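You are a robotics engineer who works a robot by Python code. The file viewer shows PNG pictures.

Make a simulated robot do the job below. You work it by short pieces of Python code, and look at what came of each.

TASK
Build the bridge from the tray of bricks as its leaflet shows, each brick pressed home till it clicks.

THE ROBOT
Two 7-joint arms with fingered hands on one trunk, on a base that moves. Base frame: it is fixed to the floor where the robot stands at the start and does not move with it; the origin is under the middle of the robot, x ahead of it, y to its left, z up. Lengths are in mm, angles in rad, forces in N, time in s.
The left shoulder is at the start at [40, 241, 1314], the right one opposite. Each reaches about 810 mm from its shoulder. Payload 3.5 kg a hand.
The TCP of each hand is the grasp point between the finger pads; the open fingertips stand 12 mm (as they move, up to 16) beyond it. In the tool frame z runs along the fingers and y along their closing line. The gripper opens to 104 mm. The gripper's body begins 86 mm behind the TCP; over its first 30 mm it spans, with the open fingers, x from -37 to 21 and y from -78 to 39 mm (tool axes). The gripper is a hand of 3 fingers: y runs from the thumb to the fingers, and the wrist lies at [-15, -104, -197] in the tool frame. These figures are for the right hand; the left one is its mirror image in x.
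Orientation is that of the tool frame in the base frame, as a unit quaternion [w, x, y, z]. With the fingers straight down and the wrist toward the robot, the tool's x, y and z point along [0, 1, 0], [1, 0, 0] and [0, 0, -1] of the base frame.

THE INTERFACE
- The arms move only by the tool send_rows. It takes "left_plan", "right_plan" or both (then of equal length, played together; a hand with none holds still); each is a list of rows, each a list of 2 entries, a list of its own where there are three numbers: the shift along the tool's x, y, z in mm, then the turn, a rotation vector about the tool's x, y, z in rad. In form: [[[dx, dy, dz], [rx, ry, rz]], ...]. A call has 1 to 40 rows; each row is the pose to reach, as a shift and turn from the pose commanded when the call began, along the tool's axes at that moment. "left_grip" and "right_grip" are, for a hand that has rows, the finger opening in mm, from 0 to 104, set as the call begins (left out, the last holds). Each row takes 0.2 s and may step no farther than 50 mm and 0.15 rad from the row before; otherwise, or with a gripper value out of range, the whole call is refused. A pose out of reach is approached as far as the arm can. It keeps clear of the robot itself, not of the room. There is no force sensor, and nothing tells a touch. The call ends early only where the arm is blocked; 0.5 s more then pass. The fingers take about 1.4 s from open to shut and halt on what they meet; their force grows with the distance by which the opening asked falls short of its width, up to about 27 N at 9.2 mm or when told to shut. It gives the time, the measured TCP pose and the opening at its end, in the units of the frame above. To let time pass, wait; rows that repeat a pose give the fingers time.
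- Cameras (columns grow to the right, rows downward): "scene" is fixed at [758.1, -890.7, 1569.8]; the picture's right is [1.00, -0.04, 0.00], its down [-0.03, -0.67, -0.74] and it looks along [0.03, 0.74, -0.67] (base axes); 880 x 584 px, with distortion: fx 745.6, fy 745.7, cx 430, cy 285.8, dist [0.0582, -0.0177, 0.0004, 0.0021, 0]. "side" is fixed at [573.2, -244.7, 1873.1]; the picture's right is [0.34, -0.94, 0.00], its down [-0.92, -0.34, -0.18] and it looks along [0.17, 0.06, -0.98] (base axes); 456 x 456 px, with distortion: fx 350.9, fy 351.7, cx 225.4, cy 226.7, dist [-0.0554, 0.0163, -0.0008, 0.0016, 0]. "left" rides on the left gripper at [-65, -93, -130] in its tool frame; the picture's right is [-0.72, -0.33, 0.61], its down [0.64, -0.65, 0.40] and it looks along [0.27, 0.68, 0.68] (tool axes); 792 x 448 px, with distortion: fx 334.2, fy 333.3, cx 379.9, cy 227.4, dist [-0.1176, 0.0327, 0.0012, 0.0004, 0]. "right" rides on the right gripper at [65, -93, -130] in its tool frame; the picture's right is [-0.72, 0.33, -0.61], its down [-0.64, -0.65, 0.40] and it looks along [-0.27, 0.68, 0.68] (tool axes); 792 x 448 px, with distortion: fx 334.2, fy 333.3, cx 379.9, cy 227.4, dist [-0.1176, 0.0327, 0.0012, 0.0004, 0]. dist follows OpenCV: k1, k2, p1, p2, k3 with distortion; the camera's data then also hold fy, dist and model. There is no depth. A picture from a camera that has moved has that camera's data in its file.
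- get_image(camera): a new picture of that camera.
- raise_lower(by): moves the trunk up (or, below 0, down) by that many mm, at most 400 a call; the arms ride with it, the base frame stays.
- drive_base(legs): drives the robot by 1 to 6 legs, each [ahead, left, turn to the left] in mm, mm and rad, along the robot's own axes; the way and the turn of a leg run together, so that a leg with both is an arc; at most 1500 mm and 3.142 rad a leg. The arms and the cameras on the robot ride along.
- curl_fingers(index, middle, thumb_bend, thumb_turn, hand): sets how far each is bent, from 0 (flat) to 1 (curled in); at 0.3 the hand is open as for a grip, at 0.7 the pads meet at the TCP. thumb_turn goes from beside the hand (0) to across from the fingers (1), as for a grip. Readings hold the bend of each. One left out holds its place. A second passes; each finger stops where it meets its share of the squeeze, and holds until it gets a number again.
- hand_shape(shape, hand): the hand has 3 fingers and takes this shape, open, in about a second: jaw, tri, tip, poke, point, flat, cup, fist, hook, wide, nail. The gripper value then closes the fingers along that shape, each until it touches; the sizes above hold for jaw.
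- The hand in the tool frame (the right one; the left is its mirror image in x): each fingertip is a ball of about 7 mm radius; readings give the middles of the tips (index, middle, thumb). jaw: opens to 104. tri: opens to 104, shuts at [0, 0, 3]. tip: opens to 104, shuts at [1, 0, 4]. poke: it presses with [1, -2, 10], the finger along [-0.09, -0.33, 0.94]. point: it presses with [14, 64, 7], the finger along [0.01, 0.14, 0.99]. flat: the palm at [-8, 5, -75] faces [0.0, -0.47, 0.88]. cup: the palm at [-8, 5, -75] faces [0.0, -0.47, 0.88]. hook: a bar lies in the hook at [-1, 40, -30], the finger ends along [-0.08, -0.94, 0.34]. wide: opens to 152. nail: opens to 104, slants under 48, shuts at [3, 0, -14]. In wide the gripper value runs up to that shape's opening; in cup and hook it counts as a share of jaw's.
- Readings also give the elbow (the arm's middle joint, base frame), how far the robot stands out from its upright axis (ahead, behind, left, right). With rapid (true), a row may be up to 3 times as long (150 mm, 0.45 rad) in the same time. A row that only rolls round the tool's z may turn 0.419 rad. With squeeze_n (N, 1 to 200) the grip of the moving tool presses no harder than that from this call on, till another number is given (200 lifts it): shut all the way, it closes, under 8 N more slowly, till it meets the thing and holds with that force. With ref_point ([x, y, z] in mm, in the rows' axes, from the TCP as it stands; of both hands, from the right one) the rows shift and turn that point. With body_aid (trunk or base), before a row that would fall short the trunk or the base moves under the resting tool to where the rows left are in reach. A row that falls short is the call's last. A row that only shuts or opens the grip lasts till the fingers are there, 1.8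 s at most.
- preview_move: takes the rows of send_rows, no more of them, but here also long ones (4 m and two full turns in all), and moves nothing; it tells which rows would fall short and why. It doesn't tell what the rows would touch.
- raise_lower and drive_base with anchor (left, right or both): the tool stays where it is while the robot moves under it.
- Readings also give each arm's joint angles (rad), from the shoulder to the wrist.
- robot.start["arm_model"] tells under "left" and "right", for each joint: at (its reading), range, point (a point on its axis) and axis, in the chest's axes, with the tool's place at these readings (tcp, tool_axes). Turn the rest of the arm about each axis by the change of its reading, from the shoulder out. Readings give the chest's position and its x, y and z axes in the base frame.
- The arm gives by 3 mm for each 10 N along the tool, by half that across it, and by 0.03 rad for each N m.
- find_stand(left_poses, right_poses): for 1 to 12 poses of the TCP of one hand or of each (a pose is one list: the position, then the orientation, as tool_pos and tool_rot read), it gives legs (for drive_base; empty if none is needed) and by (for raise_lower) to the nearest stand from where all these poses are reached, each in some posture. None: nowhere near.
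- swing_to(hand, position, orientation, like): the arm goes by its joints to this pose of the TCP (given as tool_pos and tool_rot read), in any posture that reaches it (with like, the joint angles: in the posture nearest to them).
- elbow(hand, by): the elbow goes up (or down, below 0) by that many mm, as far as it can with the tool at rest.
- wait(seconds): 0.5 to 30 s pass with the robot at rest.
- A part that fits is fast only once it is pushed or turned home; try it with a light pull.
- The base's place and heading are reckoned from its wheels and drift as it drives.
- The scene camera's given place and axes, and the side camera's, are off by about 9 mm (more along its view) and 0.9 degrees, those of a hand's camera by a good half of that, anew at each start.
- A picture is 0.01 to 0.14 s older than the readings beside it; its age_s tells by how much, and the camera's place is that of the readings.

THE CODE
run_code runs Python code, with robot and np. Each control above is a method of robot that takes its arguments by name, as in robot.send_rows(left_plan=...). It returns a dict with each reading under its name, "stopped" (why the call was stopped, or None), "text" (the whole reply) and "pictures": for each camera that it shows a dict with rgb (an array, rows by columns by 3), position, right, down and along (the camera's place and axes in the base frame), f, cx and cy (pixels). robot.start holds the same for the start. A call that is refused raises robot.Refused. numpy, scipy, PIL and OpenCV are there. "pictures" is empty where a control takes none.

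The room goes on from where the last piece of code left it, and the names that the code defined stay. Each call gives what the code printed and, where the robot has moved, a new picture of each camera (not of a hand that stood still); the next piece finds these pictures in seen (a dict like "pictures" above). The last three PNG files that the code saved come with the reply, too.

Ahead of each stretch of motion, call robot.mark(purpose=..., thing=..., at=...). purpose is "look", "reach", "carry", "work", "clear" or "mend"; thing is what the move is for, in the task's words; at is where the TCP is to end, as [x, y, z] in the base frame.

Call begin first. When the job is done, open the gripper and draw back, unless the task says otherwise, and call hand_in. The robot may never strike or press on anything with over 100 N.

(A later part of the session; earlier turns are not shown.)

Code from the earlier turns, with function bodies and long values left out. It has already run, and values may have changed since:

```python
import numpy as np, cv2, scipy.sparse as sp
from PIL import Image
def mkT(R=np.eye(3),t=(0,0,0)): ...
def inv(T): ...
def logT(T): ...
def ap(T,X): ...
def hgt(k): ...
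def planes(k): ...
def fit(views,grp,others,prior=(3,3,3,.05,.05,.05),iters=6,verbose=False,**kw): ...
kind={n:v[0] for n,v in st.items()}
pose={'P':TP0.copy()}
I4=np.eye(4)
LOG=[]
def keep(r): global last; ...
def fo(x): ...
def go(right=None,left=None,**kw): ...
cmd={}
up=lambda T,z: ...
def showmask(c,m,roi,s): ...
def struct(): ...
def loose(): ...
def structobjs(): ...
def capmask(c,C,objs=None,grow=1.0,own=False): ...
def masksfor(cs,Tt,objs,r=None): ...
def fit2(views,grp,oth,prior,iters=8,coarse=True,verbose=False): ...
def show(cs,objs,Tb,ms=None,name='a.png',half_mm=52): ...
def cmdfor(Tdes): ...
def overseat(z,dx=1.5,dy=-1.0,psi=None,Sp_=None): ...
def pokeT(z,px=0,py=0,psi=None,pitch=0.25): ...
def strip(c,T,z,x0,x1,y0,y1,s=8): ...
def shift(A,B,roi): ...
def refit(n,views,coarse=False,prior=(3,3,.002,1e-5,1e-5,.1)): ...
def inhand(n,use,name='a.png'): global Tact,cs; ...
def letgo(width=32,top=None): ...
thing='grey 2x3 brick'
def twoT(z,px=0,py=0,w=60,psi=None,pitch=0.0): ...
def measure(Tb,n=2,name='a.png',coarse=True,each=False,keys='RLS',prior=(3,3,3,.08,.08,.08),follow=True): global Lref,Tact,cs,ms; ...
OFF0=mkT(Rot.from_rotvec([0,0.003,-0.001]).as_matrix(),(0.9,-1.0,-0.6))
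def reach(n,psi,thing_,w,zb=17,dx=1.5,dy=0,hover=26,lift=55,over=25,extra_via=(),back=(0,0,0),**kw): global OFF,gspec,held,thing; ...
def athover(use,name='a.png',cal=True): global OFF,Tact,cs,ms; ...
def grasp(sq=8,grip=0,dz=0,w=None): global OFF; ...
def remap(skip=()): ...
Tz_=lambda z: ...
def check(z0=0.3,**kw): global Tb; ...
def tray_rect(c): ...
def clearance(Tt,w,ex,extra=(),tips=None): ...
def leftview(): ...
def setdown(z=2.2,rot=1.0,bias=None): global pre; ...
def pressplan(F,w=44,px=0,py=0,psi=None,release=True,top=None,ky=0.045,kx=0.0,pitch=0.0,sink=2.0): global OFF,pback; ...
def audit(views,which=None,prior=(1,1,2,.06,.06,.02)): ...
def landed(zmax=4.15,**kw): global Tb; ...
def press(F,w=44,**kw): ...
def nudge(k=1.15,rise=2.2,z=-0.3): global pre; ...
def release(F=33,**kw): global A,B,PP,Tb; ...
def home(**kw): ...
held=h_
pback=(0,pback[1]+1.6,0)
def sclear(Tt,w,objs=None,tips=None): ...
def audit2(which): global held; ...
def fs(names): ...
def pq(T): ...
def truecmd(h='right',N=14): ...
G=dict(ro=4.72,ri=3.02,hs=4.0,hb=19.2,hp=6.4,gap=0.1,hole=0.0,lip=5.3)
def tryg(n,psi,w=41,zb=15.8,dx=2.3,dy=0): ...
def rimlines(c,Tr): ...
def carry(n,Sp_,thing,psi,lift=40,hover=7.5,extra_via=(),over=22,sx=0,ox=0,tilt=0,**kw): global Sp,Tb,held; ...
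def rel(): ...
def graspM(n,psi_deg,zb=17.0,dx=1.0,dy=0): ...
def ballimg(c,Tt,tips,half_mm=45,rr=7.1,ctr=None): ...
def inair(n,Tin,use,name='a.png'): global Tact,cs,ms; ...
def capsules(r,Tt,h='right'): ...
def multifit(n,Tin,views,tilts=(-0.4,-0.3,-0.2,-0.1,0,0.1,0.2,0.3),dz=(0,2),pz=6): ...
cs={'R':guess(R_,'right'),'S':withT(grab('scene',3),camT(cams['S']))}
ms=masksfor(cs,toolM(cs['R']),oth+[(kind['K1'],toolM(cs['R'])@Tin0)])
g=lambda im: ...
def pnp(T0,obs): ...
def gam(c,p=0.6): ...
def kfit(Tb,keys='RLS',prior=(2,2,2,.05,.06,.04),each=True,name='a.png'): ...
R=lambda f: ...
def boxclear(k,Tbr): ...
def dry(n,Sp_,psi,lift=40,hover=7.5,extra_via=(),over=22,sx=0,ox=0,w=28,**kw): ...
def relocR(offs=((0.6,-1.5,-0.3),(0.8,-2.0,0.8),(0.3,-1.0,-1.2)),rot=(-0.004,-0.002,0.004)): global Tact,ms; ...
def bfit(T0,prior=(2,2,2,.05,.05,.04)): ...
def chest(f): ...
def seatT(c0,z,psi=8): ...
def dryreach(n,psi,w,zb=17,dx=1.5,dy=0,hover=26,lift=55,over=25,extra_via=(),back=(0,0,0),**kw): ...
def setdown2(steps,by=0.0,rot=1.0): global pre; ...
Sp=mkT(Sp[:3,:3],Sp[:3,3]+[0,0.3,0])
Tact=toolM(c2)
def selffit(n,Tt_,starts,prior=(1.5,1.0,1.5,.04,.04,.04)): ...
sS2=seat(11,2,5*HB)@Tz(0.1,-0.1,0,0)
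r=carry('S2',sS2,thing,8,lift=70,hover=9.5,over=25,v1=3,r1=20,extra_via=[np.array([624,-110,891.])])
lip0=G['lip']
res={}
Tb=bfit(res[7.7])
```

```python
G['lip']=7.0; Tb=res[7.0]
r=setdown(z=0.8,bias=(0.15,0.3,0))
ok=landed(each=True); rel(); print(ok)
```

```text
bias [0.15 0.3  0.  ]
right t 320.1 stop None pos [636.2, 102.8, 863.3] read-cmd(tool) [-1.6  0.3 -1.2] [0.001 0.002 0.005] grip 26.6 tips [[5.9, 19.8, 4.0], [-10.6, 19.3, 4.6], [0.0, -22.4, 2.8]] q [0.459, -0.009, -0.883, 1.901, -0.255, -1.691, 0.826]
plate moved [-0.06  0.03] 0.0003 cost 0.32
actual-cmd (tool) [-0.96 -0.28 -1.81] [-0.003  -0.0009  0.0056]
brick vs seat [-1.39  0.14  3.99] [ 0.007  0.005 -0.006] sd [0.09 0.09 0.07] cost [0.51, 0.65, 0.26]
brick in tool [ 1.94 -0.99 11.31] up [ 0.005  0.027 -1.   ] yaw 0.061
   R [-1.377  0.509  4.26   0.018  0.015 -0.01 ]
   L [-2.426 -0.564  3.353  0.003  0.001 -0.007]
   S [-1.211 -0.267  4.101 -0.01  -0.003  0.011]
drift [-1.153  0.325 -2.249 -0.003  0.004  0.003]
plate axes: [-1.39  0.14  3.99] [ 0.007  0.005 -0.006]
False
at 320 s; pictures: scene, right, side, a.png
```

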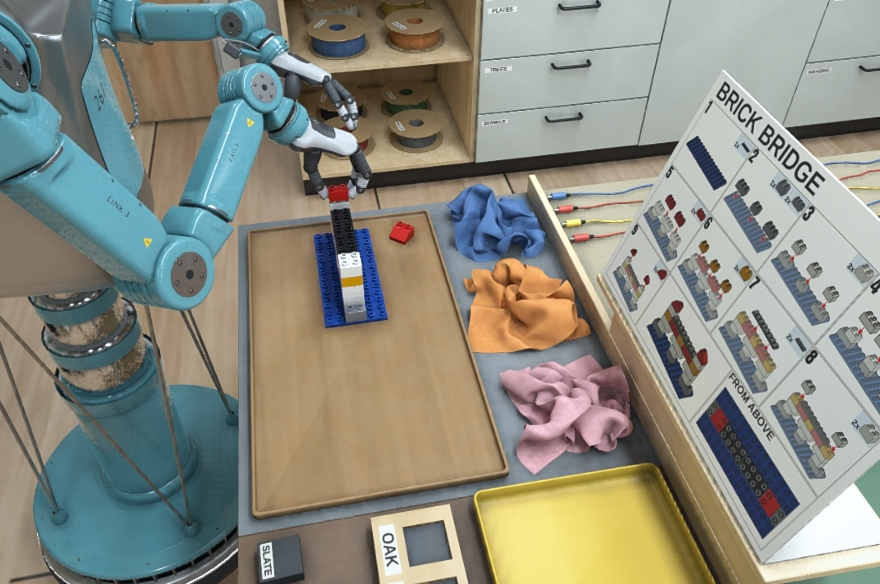

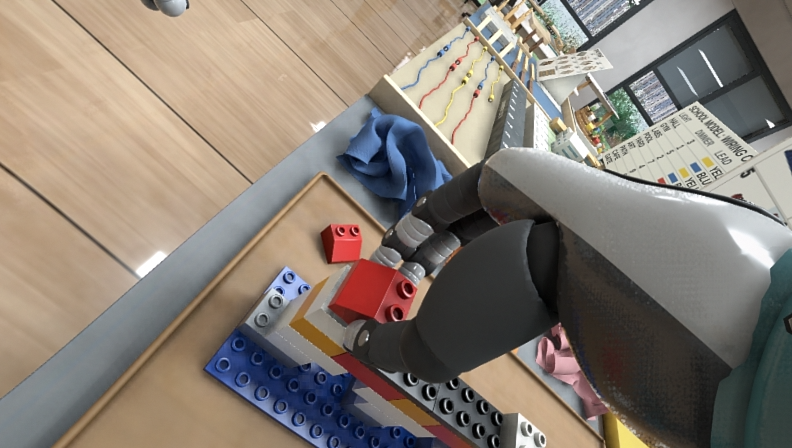

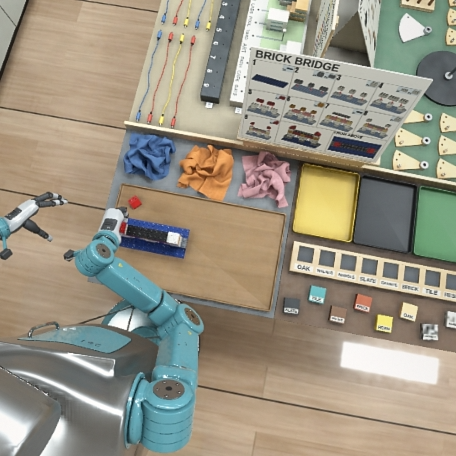

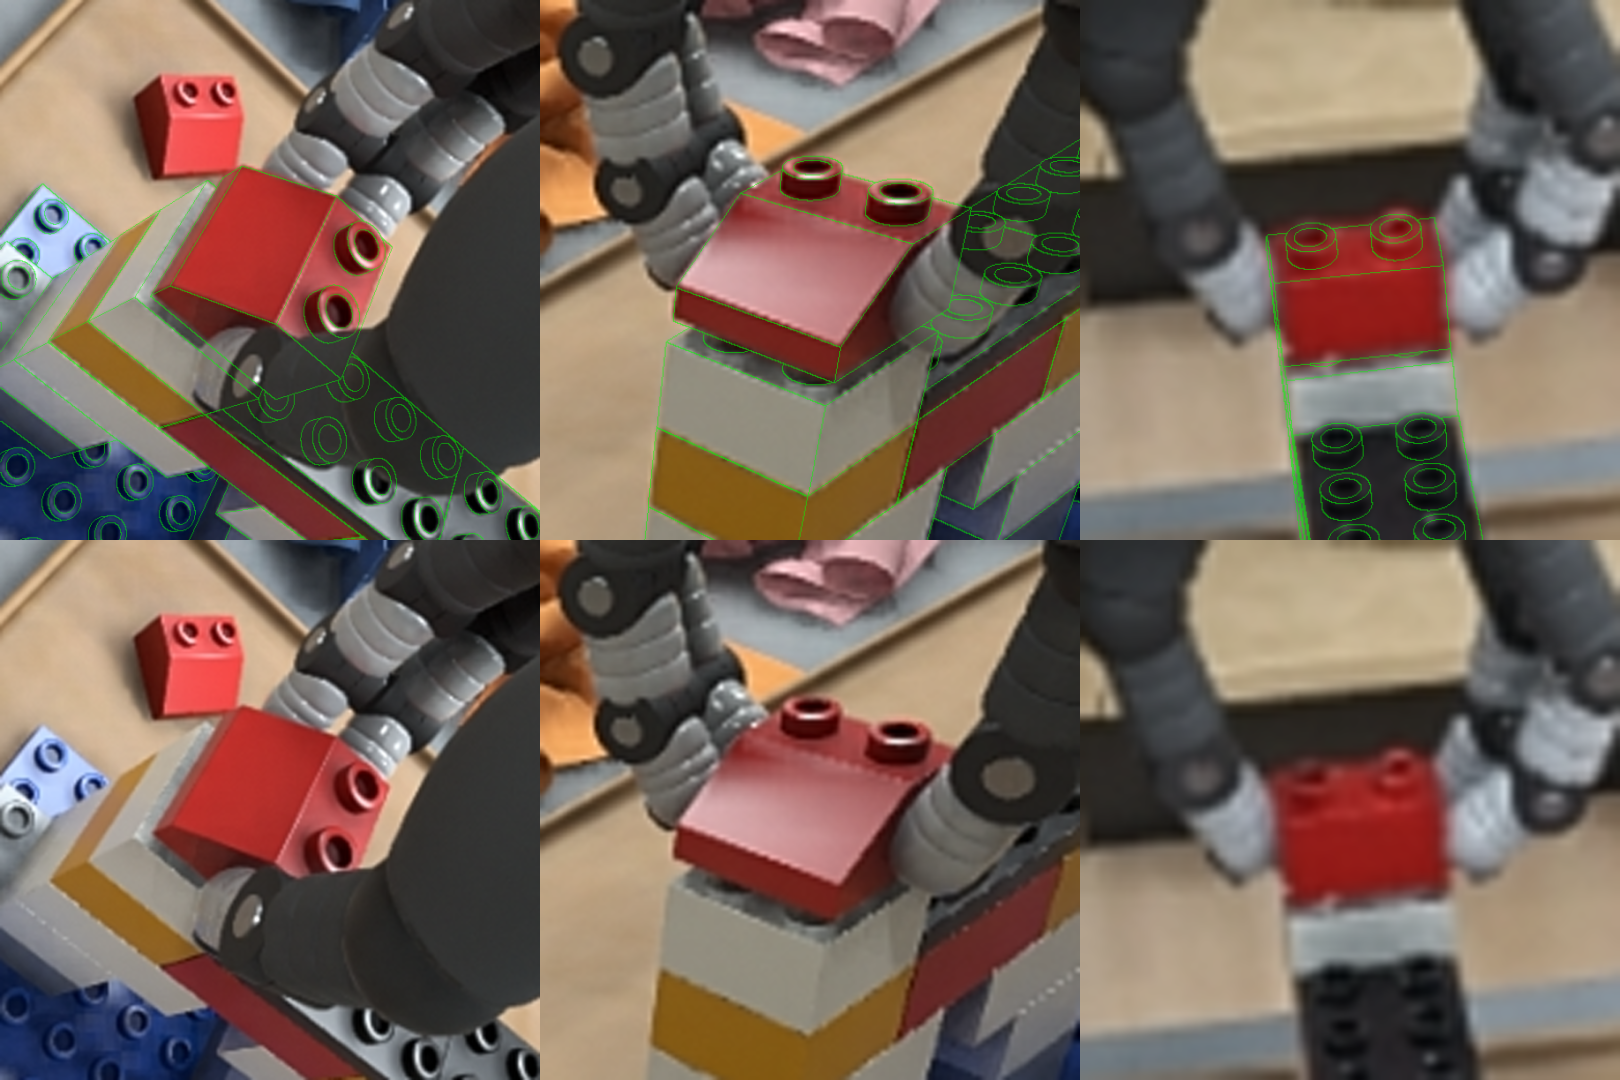

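```python
robot.mark(purpose='mend',thing=thing,at=cmd['right'][:3,3].round().tolist())
r=nudge(k=1.08,rise=2.8,z=0.0)
ok=landed(each=True); rel(); print(ok)
```

```text
shift [ 1.499  0.241  0.005  0.     0.    -0.006]
right t 321.0 stop None pos [634.8, 105.9, 863.1] read-cmd(tool) [ 0.2 -0.6 -1. ] [-0.003  0.003  0.004] grip 26.7 tips [[5.9, 19.8, 4.0], [-10.6, 19.3, 4.6], [0.0, -22.4, 2.8]] q [0.459, -0.01, -0.887, 1.895, -0.253, -1.684, 0.824]
plate moved [-0.12 -0.11] -0.0001 cost 0.32
actual-cmd (tool) [-0.8  -0.65 -1.01] [-0.0055 -0.0016  0.0042]
brick vs seat [-0.35  0.39  3.09] [ 0.002  0.032 -0.009] sd [0.1  0.1  0.07] cost [0.45, 0.61, 0.26]
brick in tool [ 1.22 -0.96 11.4 ] up [ 0.032  0.027 -0.999] yaw 0.07
   R [-1.381 -0.931  1.621  0.     0.054 -0.013]
   L [-0.83   0.068  2.729  0.001  0.021 -0.006]
   S [-0.17  -0.027  3.278 -0.01   0.026  0.003]
drift [ 0.164 -0.379  0.803 -0.003 -0.001 -0.001]
plate axes: [-0.35  0.39  3.09] [ 0.002  0.032 -0.009]
True
at 321 s; pictures: scene, side, a.png
```

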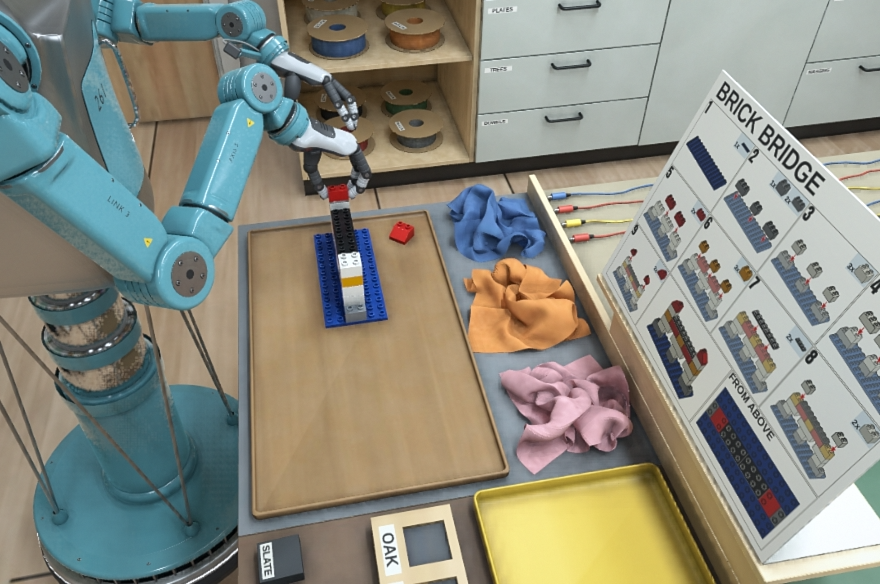

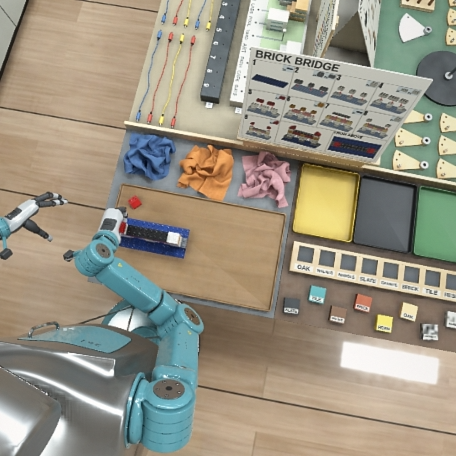

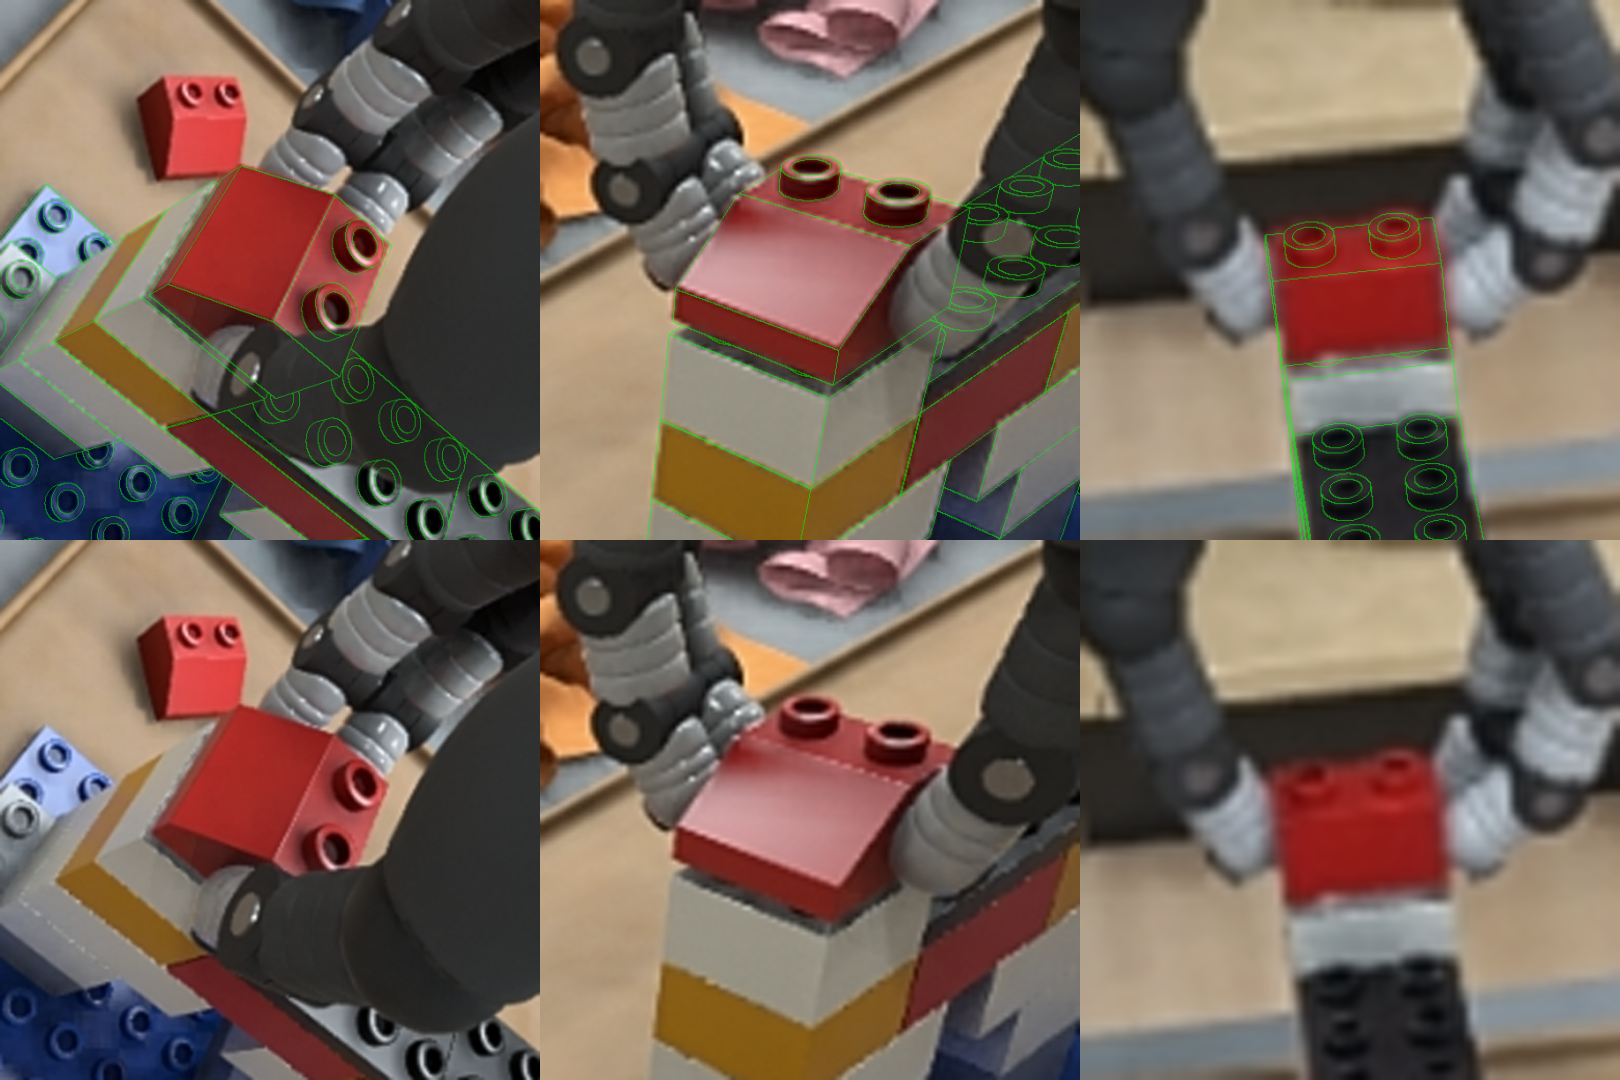

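```python
ok=release(36,px=-13.2,py=-1.2); print(ok); rel()
Ti=inv(Tact)@Tb; print('balls',[ap(inv(Ti),p).round(1).tolist() for p in np.array(last['right_fingertips'])[:2]])
```

```text
right t 323.5 stop None pos [611.5, 92.3, 888.1] read-cmd(tool) [-0.1  2.5 -0.1] [-0.001 -0.003 -0.002] grip 41.7 tips [[6.1, 29.5, 4.2], [-11.4, 29.5, 4.0], [-0.8, -30.2, 2.9]] q [0.489, 0.005, -0.953, 2.016, -0.255, -1.869, 0.902]
plate moved [0.56 0.06] -0.0003 cost 0.33
actual-cmd (tool) [ 1.39  2.31 -0.74] [-0.0035 -0.0048 -0.0033]
brick vs seat [-0.1   0.2   2.94] [-0.003  0.003 -0.008] sd [0.09 0.09 0.07] cost [0.71, 0.6, 0.43]
brick in tool [ 9.05 24.69 37.21] up [-0.005  0.    -1.   ] yaw 0.01
True
plate axes: [-0.1   0.2   2.94] [-0.003  0.003 -0.008]
balls [[-2.8, -4.8, 33.0], [-20.3, -5.0, 33.3]]
at 324 s; pictures: scene, right, side, a.png
```

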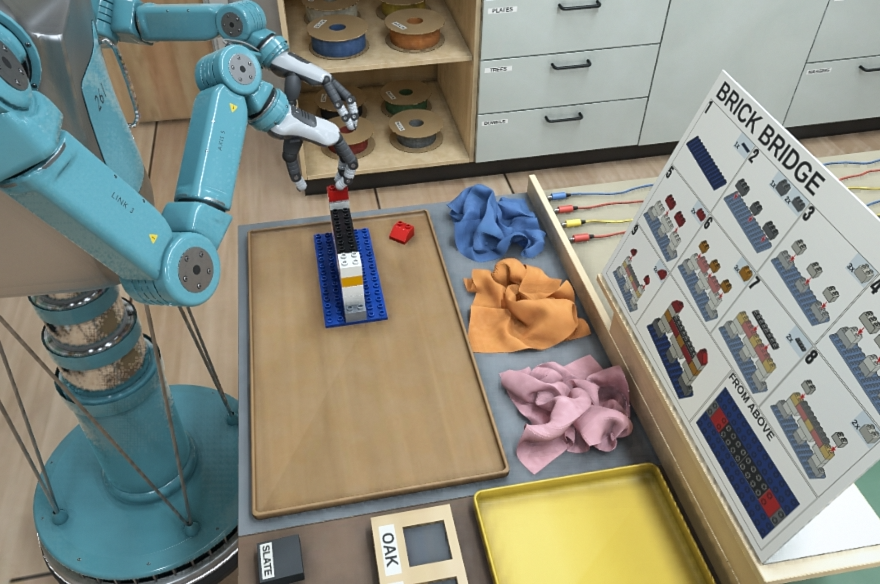

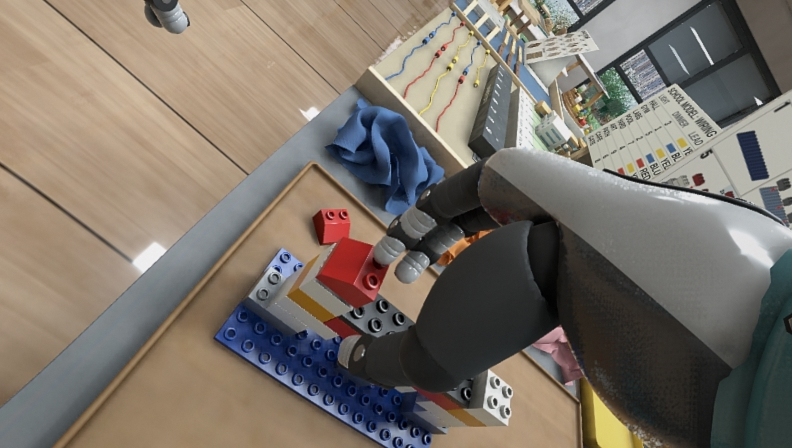

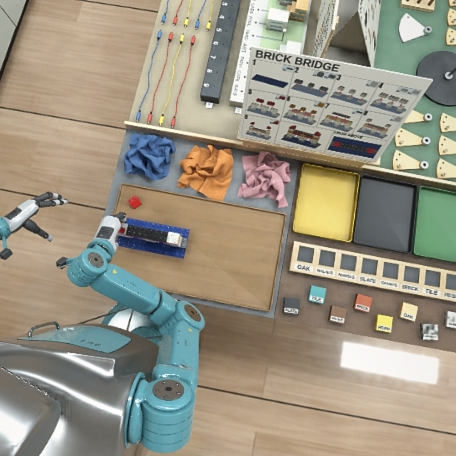

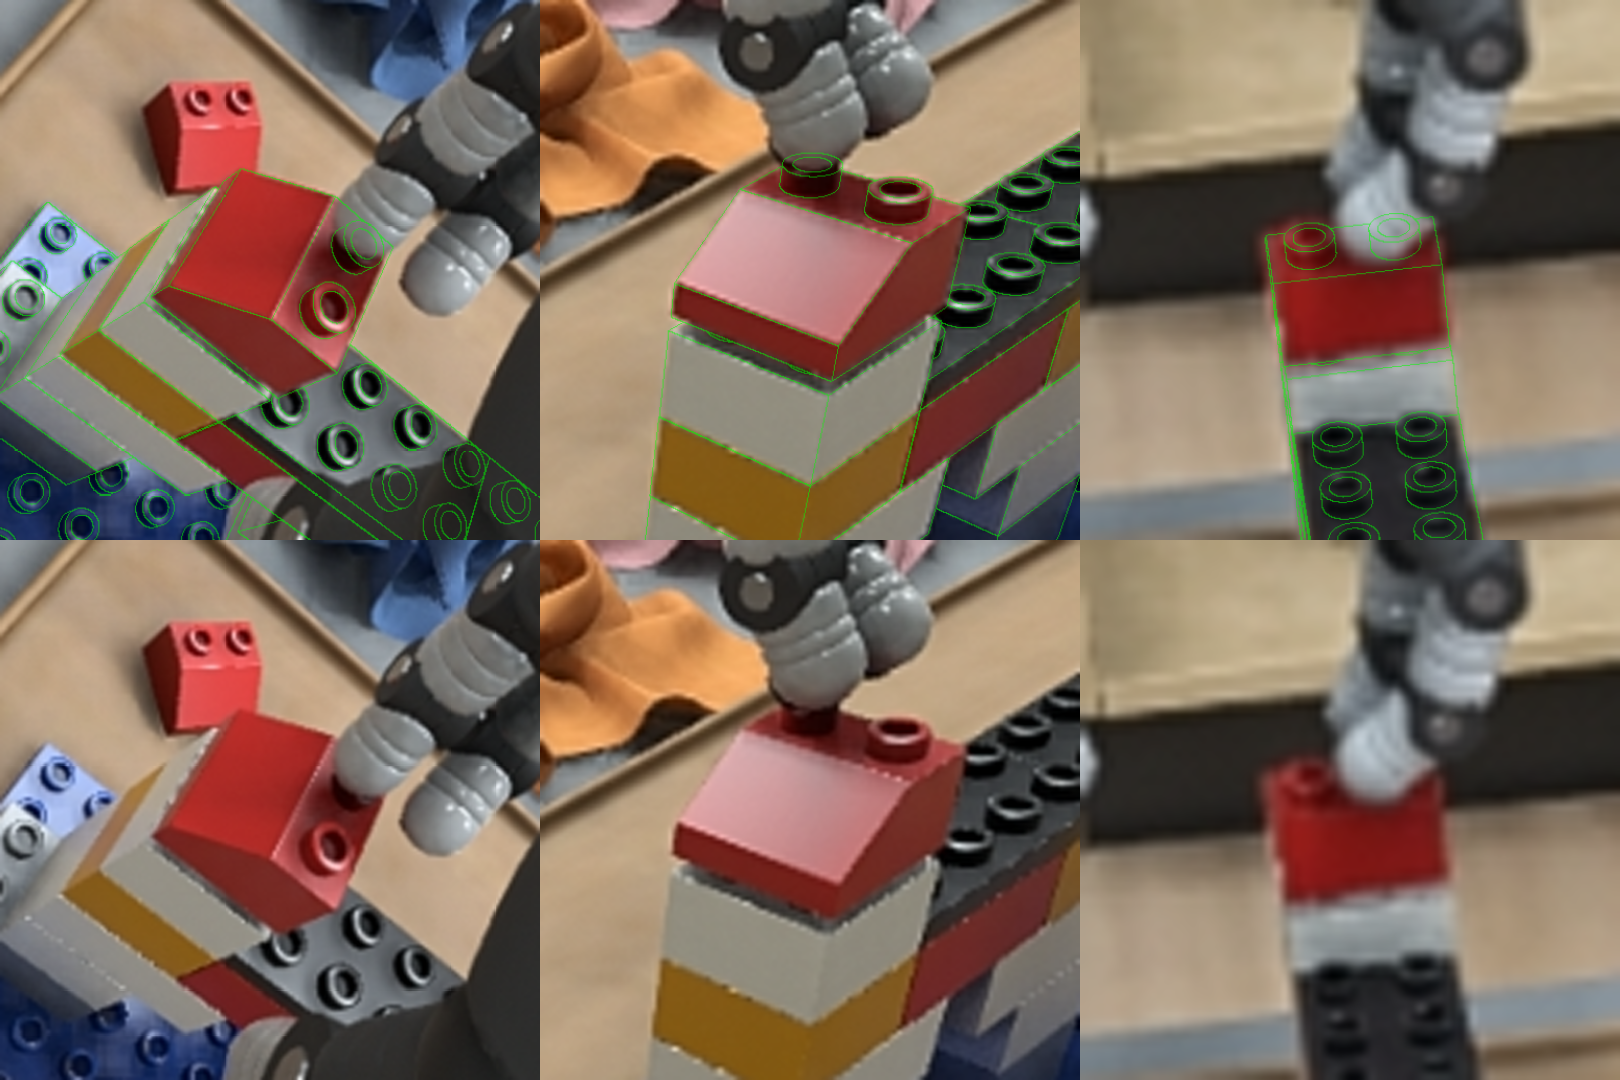

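```python
print(last['text'][:300])
for d in ((0,0,0.5),(0,-3.5,0.5),(0,-3.5,8),(0,-5,18),(0,5,3)):
    print(d,robot.preview_move(right_plan=[[list(d),[0,0,0]]])['text'][:420].replace('\n',' | '))
```

```text
t: 323.5
left_tool_pos: [589.8, 292.4, 863.6]
left_tool_rot: [0.223, 0.699, 0.669, -0.119]
left_grip_width: 103.8
left_shape: jaw
left_bend: [0.3, 0.3, 0.3, 0.97]
left_fingertips: [[-6.0, 57.9, 2.5], [11.2, 58.6, 4.0], [-0.1, -59.6, 2.2]]
left_joint angles: [0.026, 0.798, -0.215, 2.063, 1.011, -0.79
(0, 0, 0.5) every row is in reach | right fingertips at the last pose, as now bent (base frame): [[636.0, 103.0, 883.0], [639.0, 86.0, 883.0], [580.0, 86.0, 884.0]]
(0, -3.5, 0.5) every row is in reach | right fingertips at the last pose, as now bent (base frame): [[633.0, 103.0, 883.0], [636.0, 86.0, 883.0], [576.0, 86.0, 884.0]]
(0, -3.5, 8) every row is in reach | right fingertips at the last pose, as now bent (base frame): [[633.0, 103.0, 875.0], [636.0, 86.0, 875.0], [576.0, 86.0, 876.0]]
(0, -5, 18) every row is in reach | right fingertips at the last pose, as now bent (base frame): [[632.0, 102.0, 865.0], [634.0, 86.0, 865.0], [575.0, 85.0, 866.0]]
(0, 5, 3) every row is in reach | right fingertips at the last pose, as now bent (base frame): [[641.0, 104.0, 880.0], [644.0, 87.0, 880.0], [584.0, 87.0, 881.0]]
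at 324 s; pictures: scene, side
```

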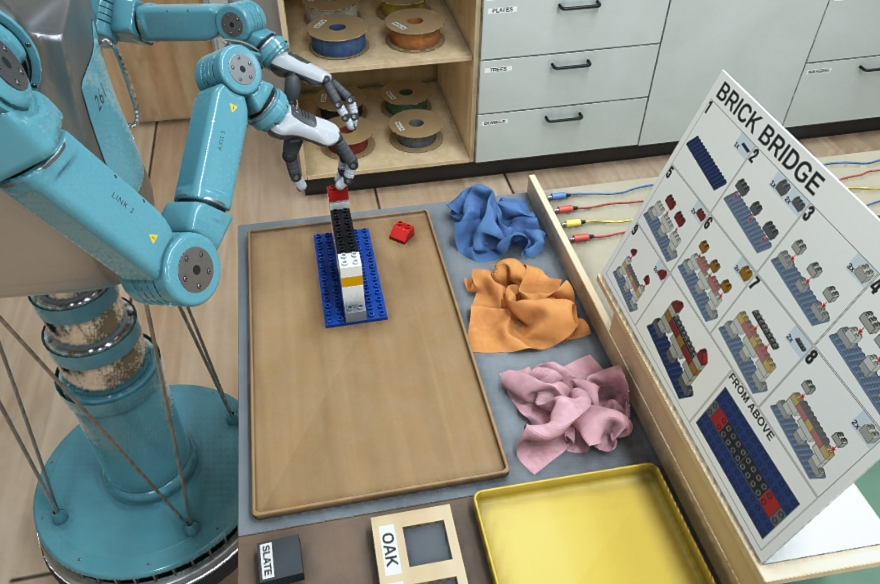

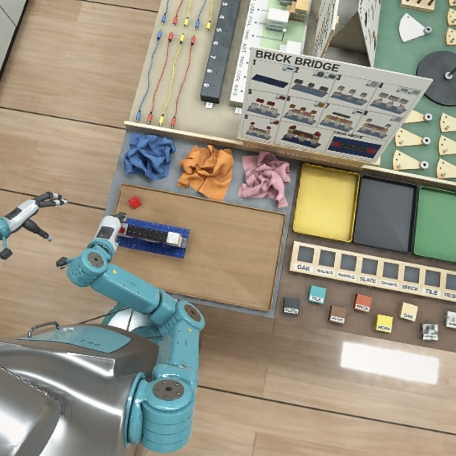

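```python
for l in LOG[-4:]: print(l['t'],l['chest position'],l['right_elbow'])
OFF=mkT(OFF0[:3,:3],(1.0,1.8,-0.6)); PP=dict(F=36,px=-13.2,py=-0.8)
hc=hgt(kind[held])+4+6.5
q=Sp[:3,:3].T@[PP['px'],PP['py'],0]
T1=cmdfor(twoT(hc+3.0+1.6,q[0],q[1],w=44)); print(logT(inv(cmd['right'])@T1).round(3))
r=go([up(T1,0.8),T1])
Tb=measure(Tb,coarse=False)
Ti=inv(Tact)@Tb; print('balls',[ap(inv(Ti),p).round(1).tolist() for p in np.array(last['right_fingertips'])[:2]])
```

```text
319.2 [261.7, 5.9, 1220.9] [445.5, -164.9, 943.0]
320.1 [261.1, 5.6, 1221.0] [446.2, -170.6, 940.7]
321.0 [261.3, 5.5, 1221.0] [442.0, -173.3, 941.8]
323.5 [261.5, 5.8, 1221.1] [455.7, -175.1, 942.7]
[-1.221 -2.893  1.598  0.    -0.     0.   ]
right t 324.2 stop None pos [608.4, 91.0, 885.0] read-cmd(tool) [0.4 2.1 1.4] [-0.    -0.003  0.005] grip 41.7 tips [[6.1, 29.5, 4.2], [-11.4, 29.5, 4.0], [-0.8, -30.2, 2.9]] q [0.478, 0.007, -0.958, 2.018, -0.264, -1.869, 0.913]
plate moved [-0.11 -0.01] 0.0001 cost 0.33
actual-cmd (tool) [ 0.74  0.25 -2.58] [ 0.0171  0.0106 -0.0019]
brick vs seat [-0.57 -0.95  2.8 ] [-0.02   0.006  0.02 ] sd [0.09 0.09 0.07] cost [0.57, 0.62, 0.64]
brick in tool [ 9.82 31.55 37.13] up [ 0.014 -0.037 -0.999] yaw -0.019
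balls [[-4.2, 0.9, 32.9], [-21.7, 1.2, 32.9]]
at 324 s; pictures: scene, side, a.png
```

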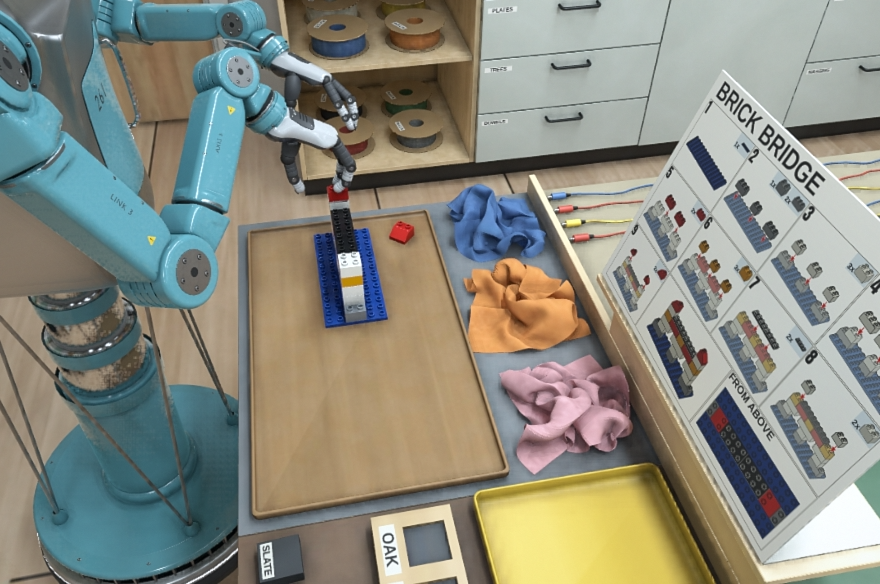

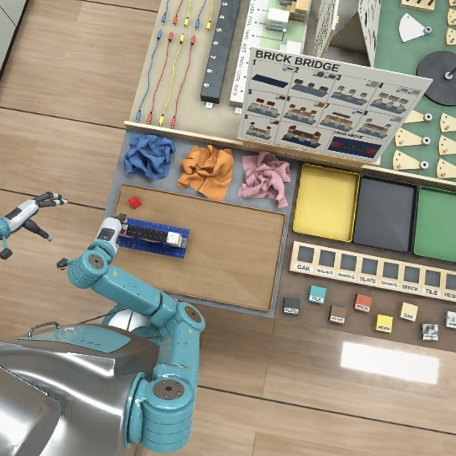

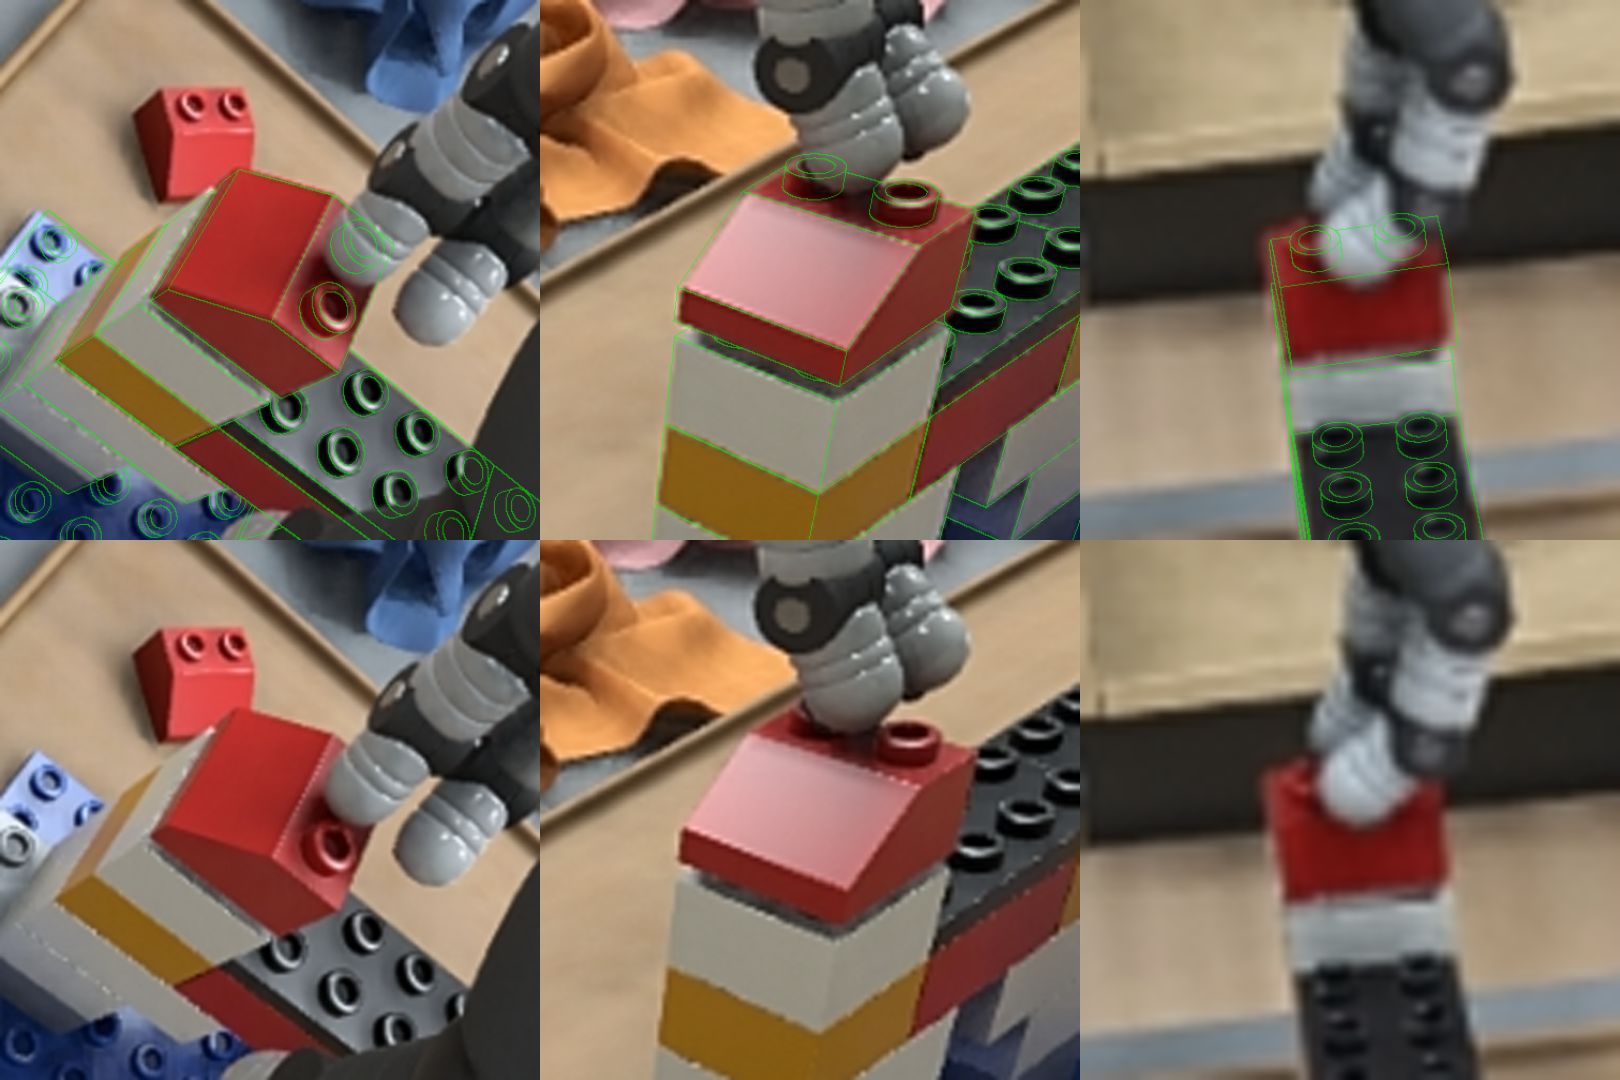

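```python
Tb=up(pose['P']@Sp,3.0)
relocR(offs=((1.2,2.0,0.5),(1.4,2.3,-0.7),(0.7,2.8,0.5),(1.5,1.5,1.2)),rot=(-0.003,-0.004,0.002))
Tb=bfit(Tb)
Ti=inv(Tact)@Tb; print('balls',[ap(inv(Ti),p).round(1).tolist() for p in np.array(last['right_fingertips'])[:2]])
X=ap(Tb,(-6,0,24))
Image.fromarray(np.hstack([cv2.resize(ballimg(cs[k],Tact,last['right_fingertips'][:2],half_mm=28,rr=7,ctr=X),(600,600)) for k in cs])).save('b.png')
```

```text
(1.2, 2.0, 0.5) [ 0.377  1.128  1.131 -0.003 -0.005  0.005] 0.805
(1.4, 2.3, -0.7) [ 0.379  1.129  1.132 -0.003 -0.005  0.005] 0.805
(0.7, 2.8, 0.5) [ 0.376  1.132  1.136 -0.003 -0.005  0.005] 0.805
(1.5, 1.5, 1.2) [ 0.375  1.126  1.133 -0.003 -0.005  0.005] 0.805
brick vs seat [-0.51   0.016  2.911 -0.009  0.021 -0.013] [0.57, 0.59, 0.47]
   R [-1.797 -1.898  1.056 -0.034  0.057 -0.016]
   L [-2.068 -1.043  1.586 -0.001 -0.006 -0.007]
   S [-0.127  0.171  3.368 -0.024  0.021  0.009]
balls [[-5.3, -0.8, 29.5], [-22.8, -0.9, 29.4]]
at 324 s; pictures: a.png, b.png
```

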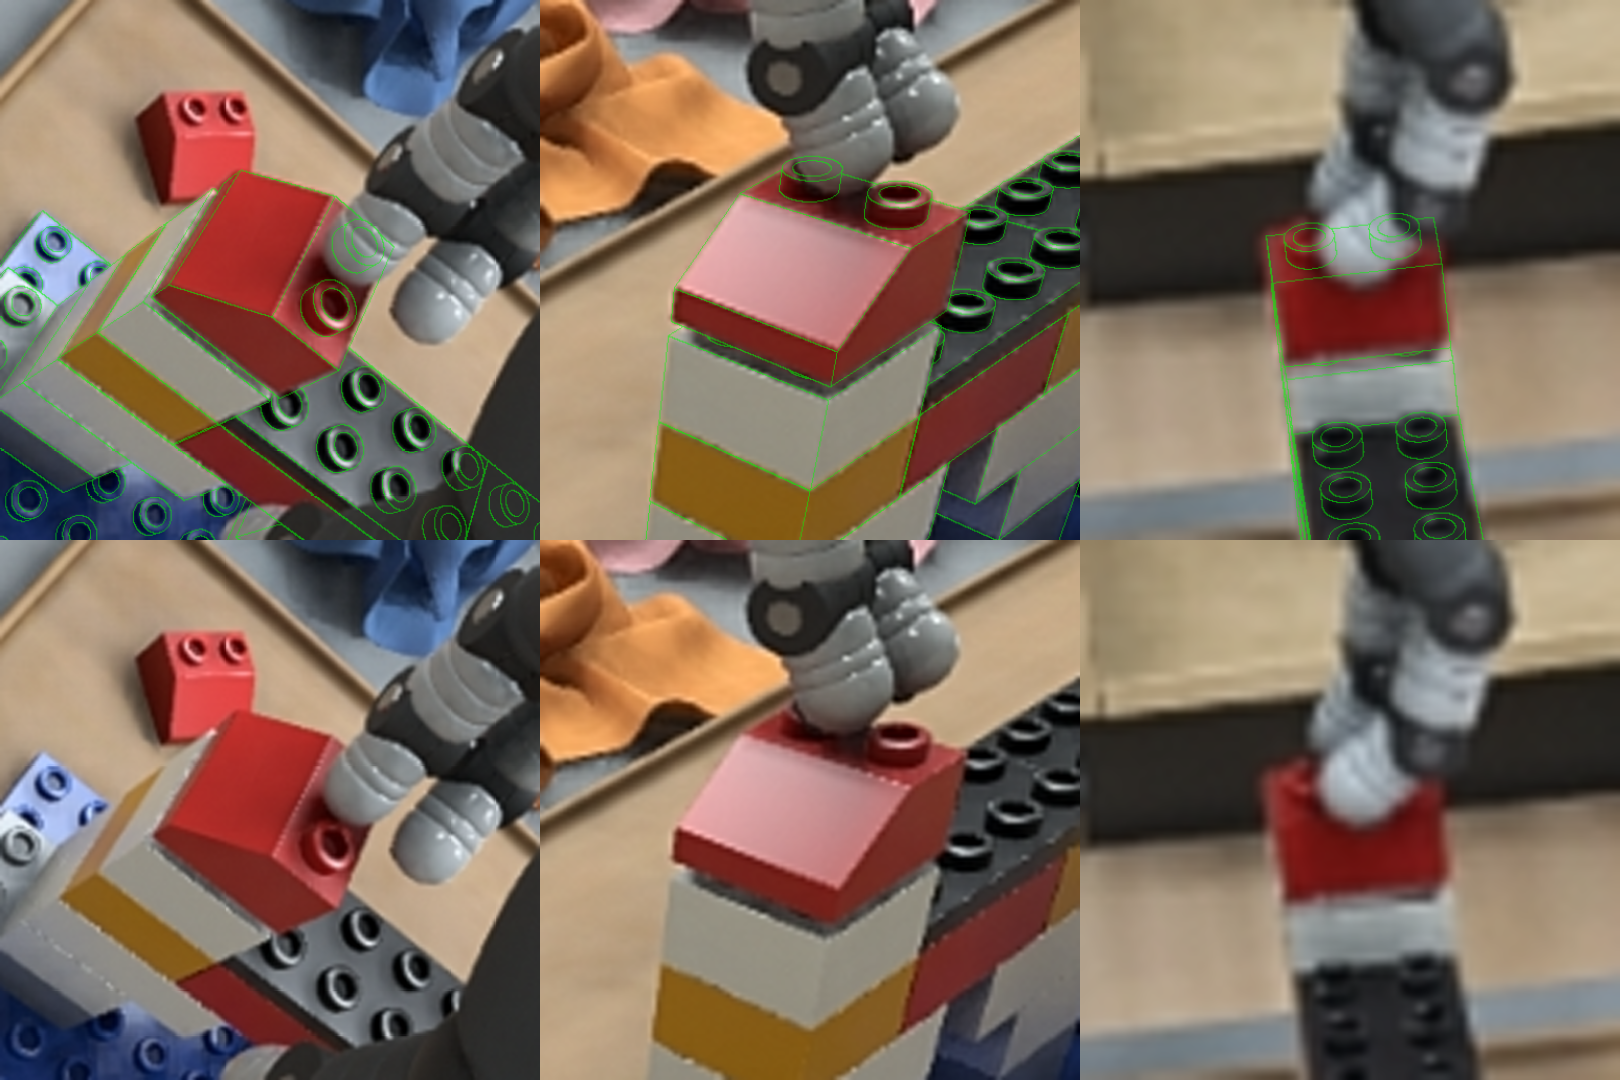

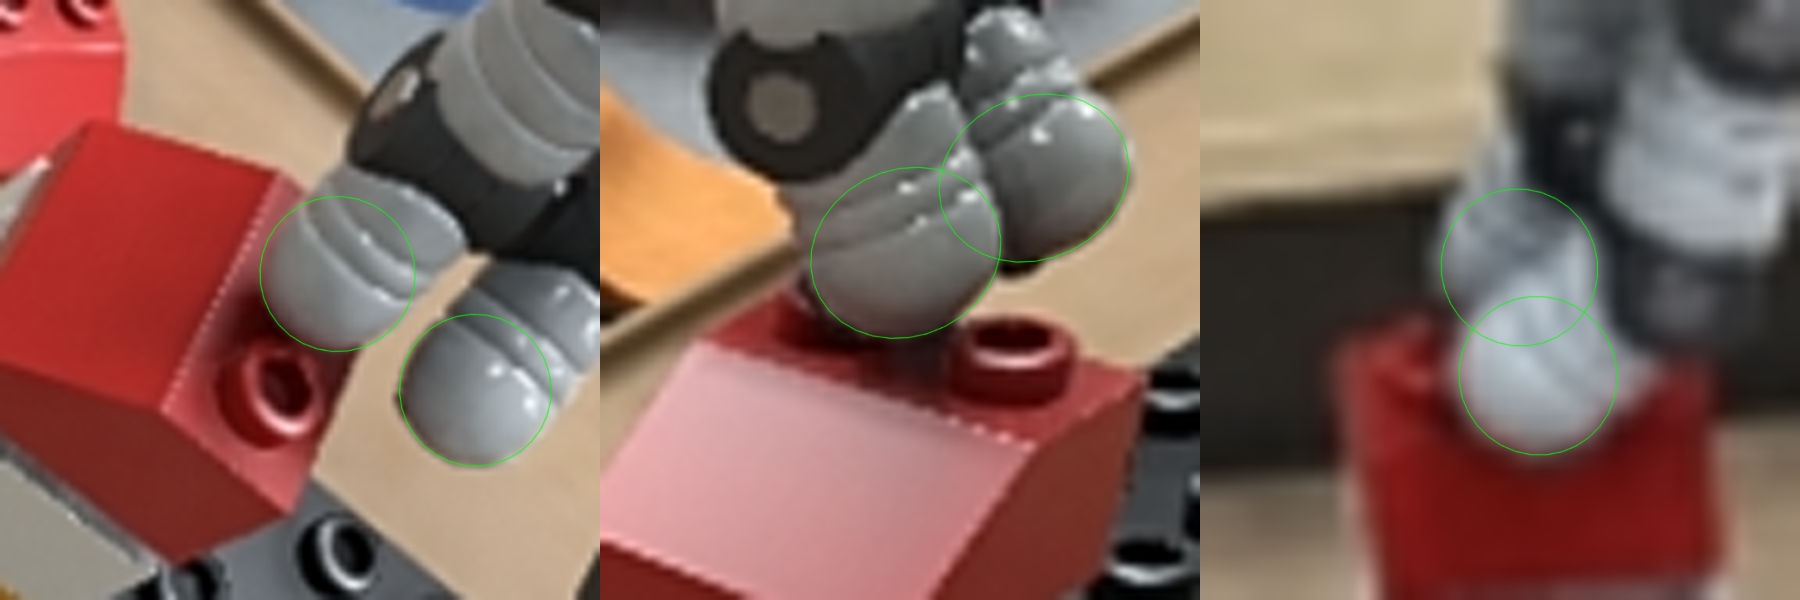

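```python
def pushdown(F,travel=3.0,sink=2.0,ky=0.045,kx=0.0,n=3):
    global pback
    T0=cmd['right'].copy(); d=travel+sink+0.31*F; pl=[]
    for i in range(1,n+1):
        z=d*i/n; f=np.clip((z-sink)/(d-sink),0,1)*F
        pl.append(up(T0,-z)@mkT(t=(-kx*f,-ky*f,0)))
    pback=(kx*F,ky*F,0); robot.mark(purpose='work',thing=thing,at=up(T0,-travel-sink)[:3,3].round().tolist())
    return go(pl)
r=pushdown(36,kx=0.02)
check()
```

```text
right t 325.3 stop None pos [607.3, 91.9, 877.3] read-cmd(tool) [ 2.1  2.8 -7.1] [-0.026  0.007  0.003] grip 43.9 tips [[5.8, 29.2, 3.1], [-11.4, 29.5, 4.0], [-0.8, -30.2, 2.9]] q [0.456, 0.023, -0.972, 2.014, -0.29, -1.822, 0.932]
plate moved [-0.15 -0.07] 0.0004 cost 0.34
actual-cmd (tool) [ 2.08  1.34 -7.42] [-0.0307  0.0077  0.0043]
brick vs seat [-0.29  0.   -0.12] [-0.001  0.014 -0.006] sd [0.07 0.07 0.06] cost [0.44, 0.51, 0.5]
brick in tool [ 9.65 29.59 30.15] up [ 0.019  0.03  -0.999] yaw 0.0
balls in plate axes [[-4.4, 1.2, 26.9], [-21.5, 0.9, 25.7]]
at 325 s; pictures: scene, right, side, a.png
```

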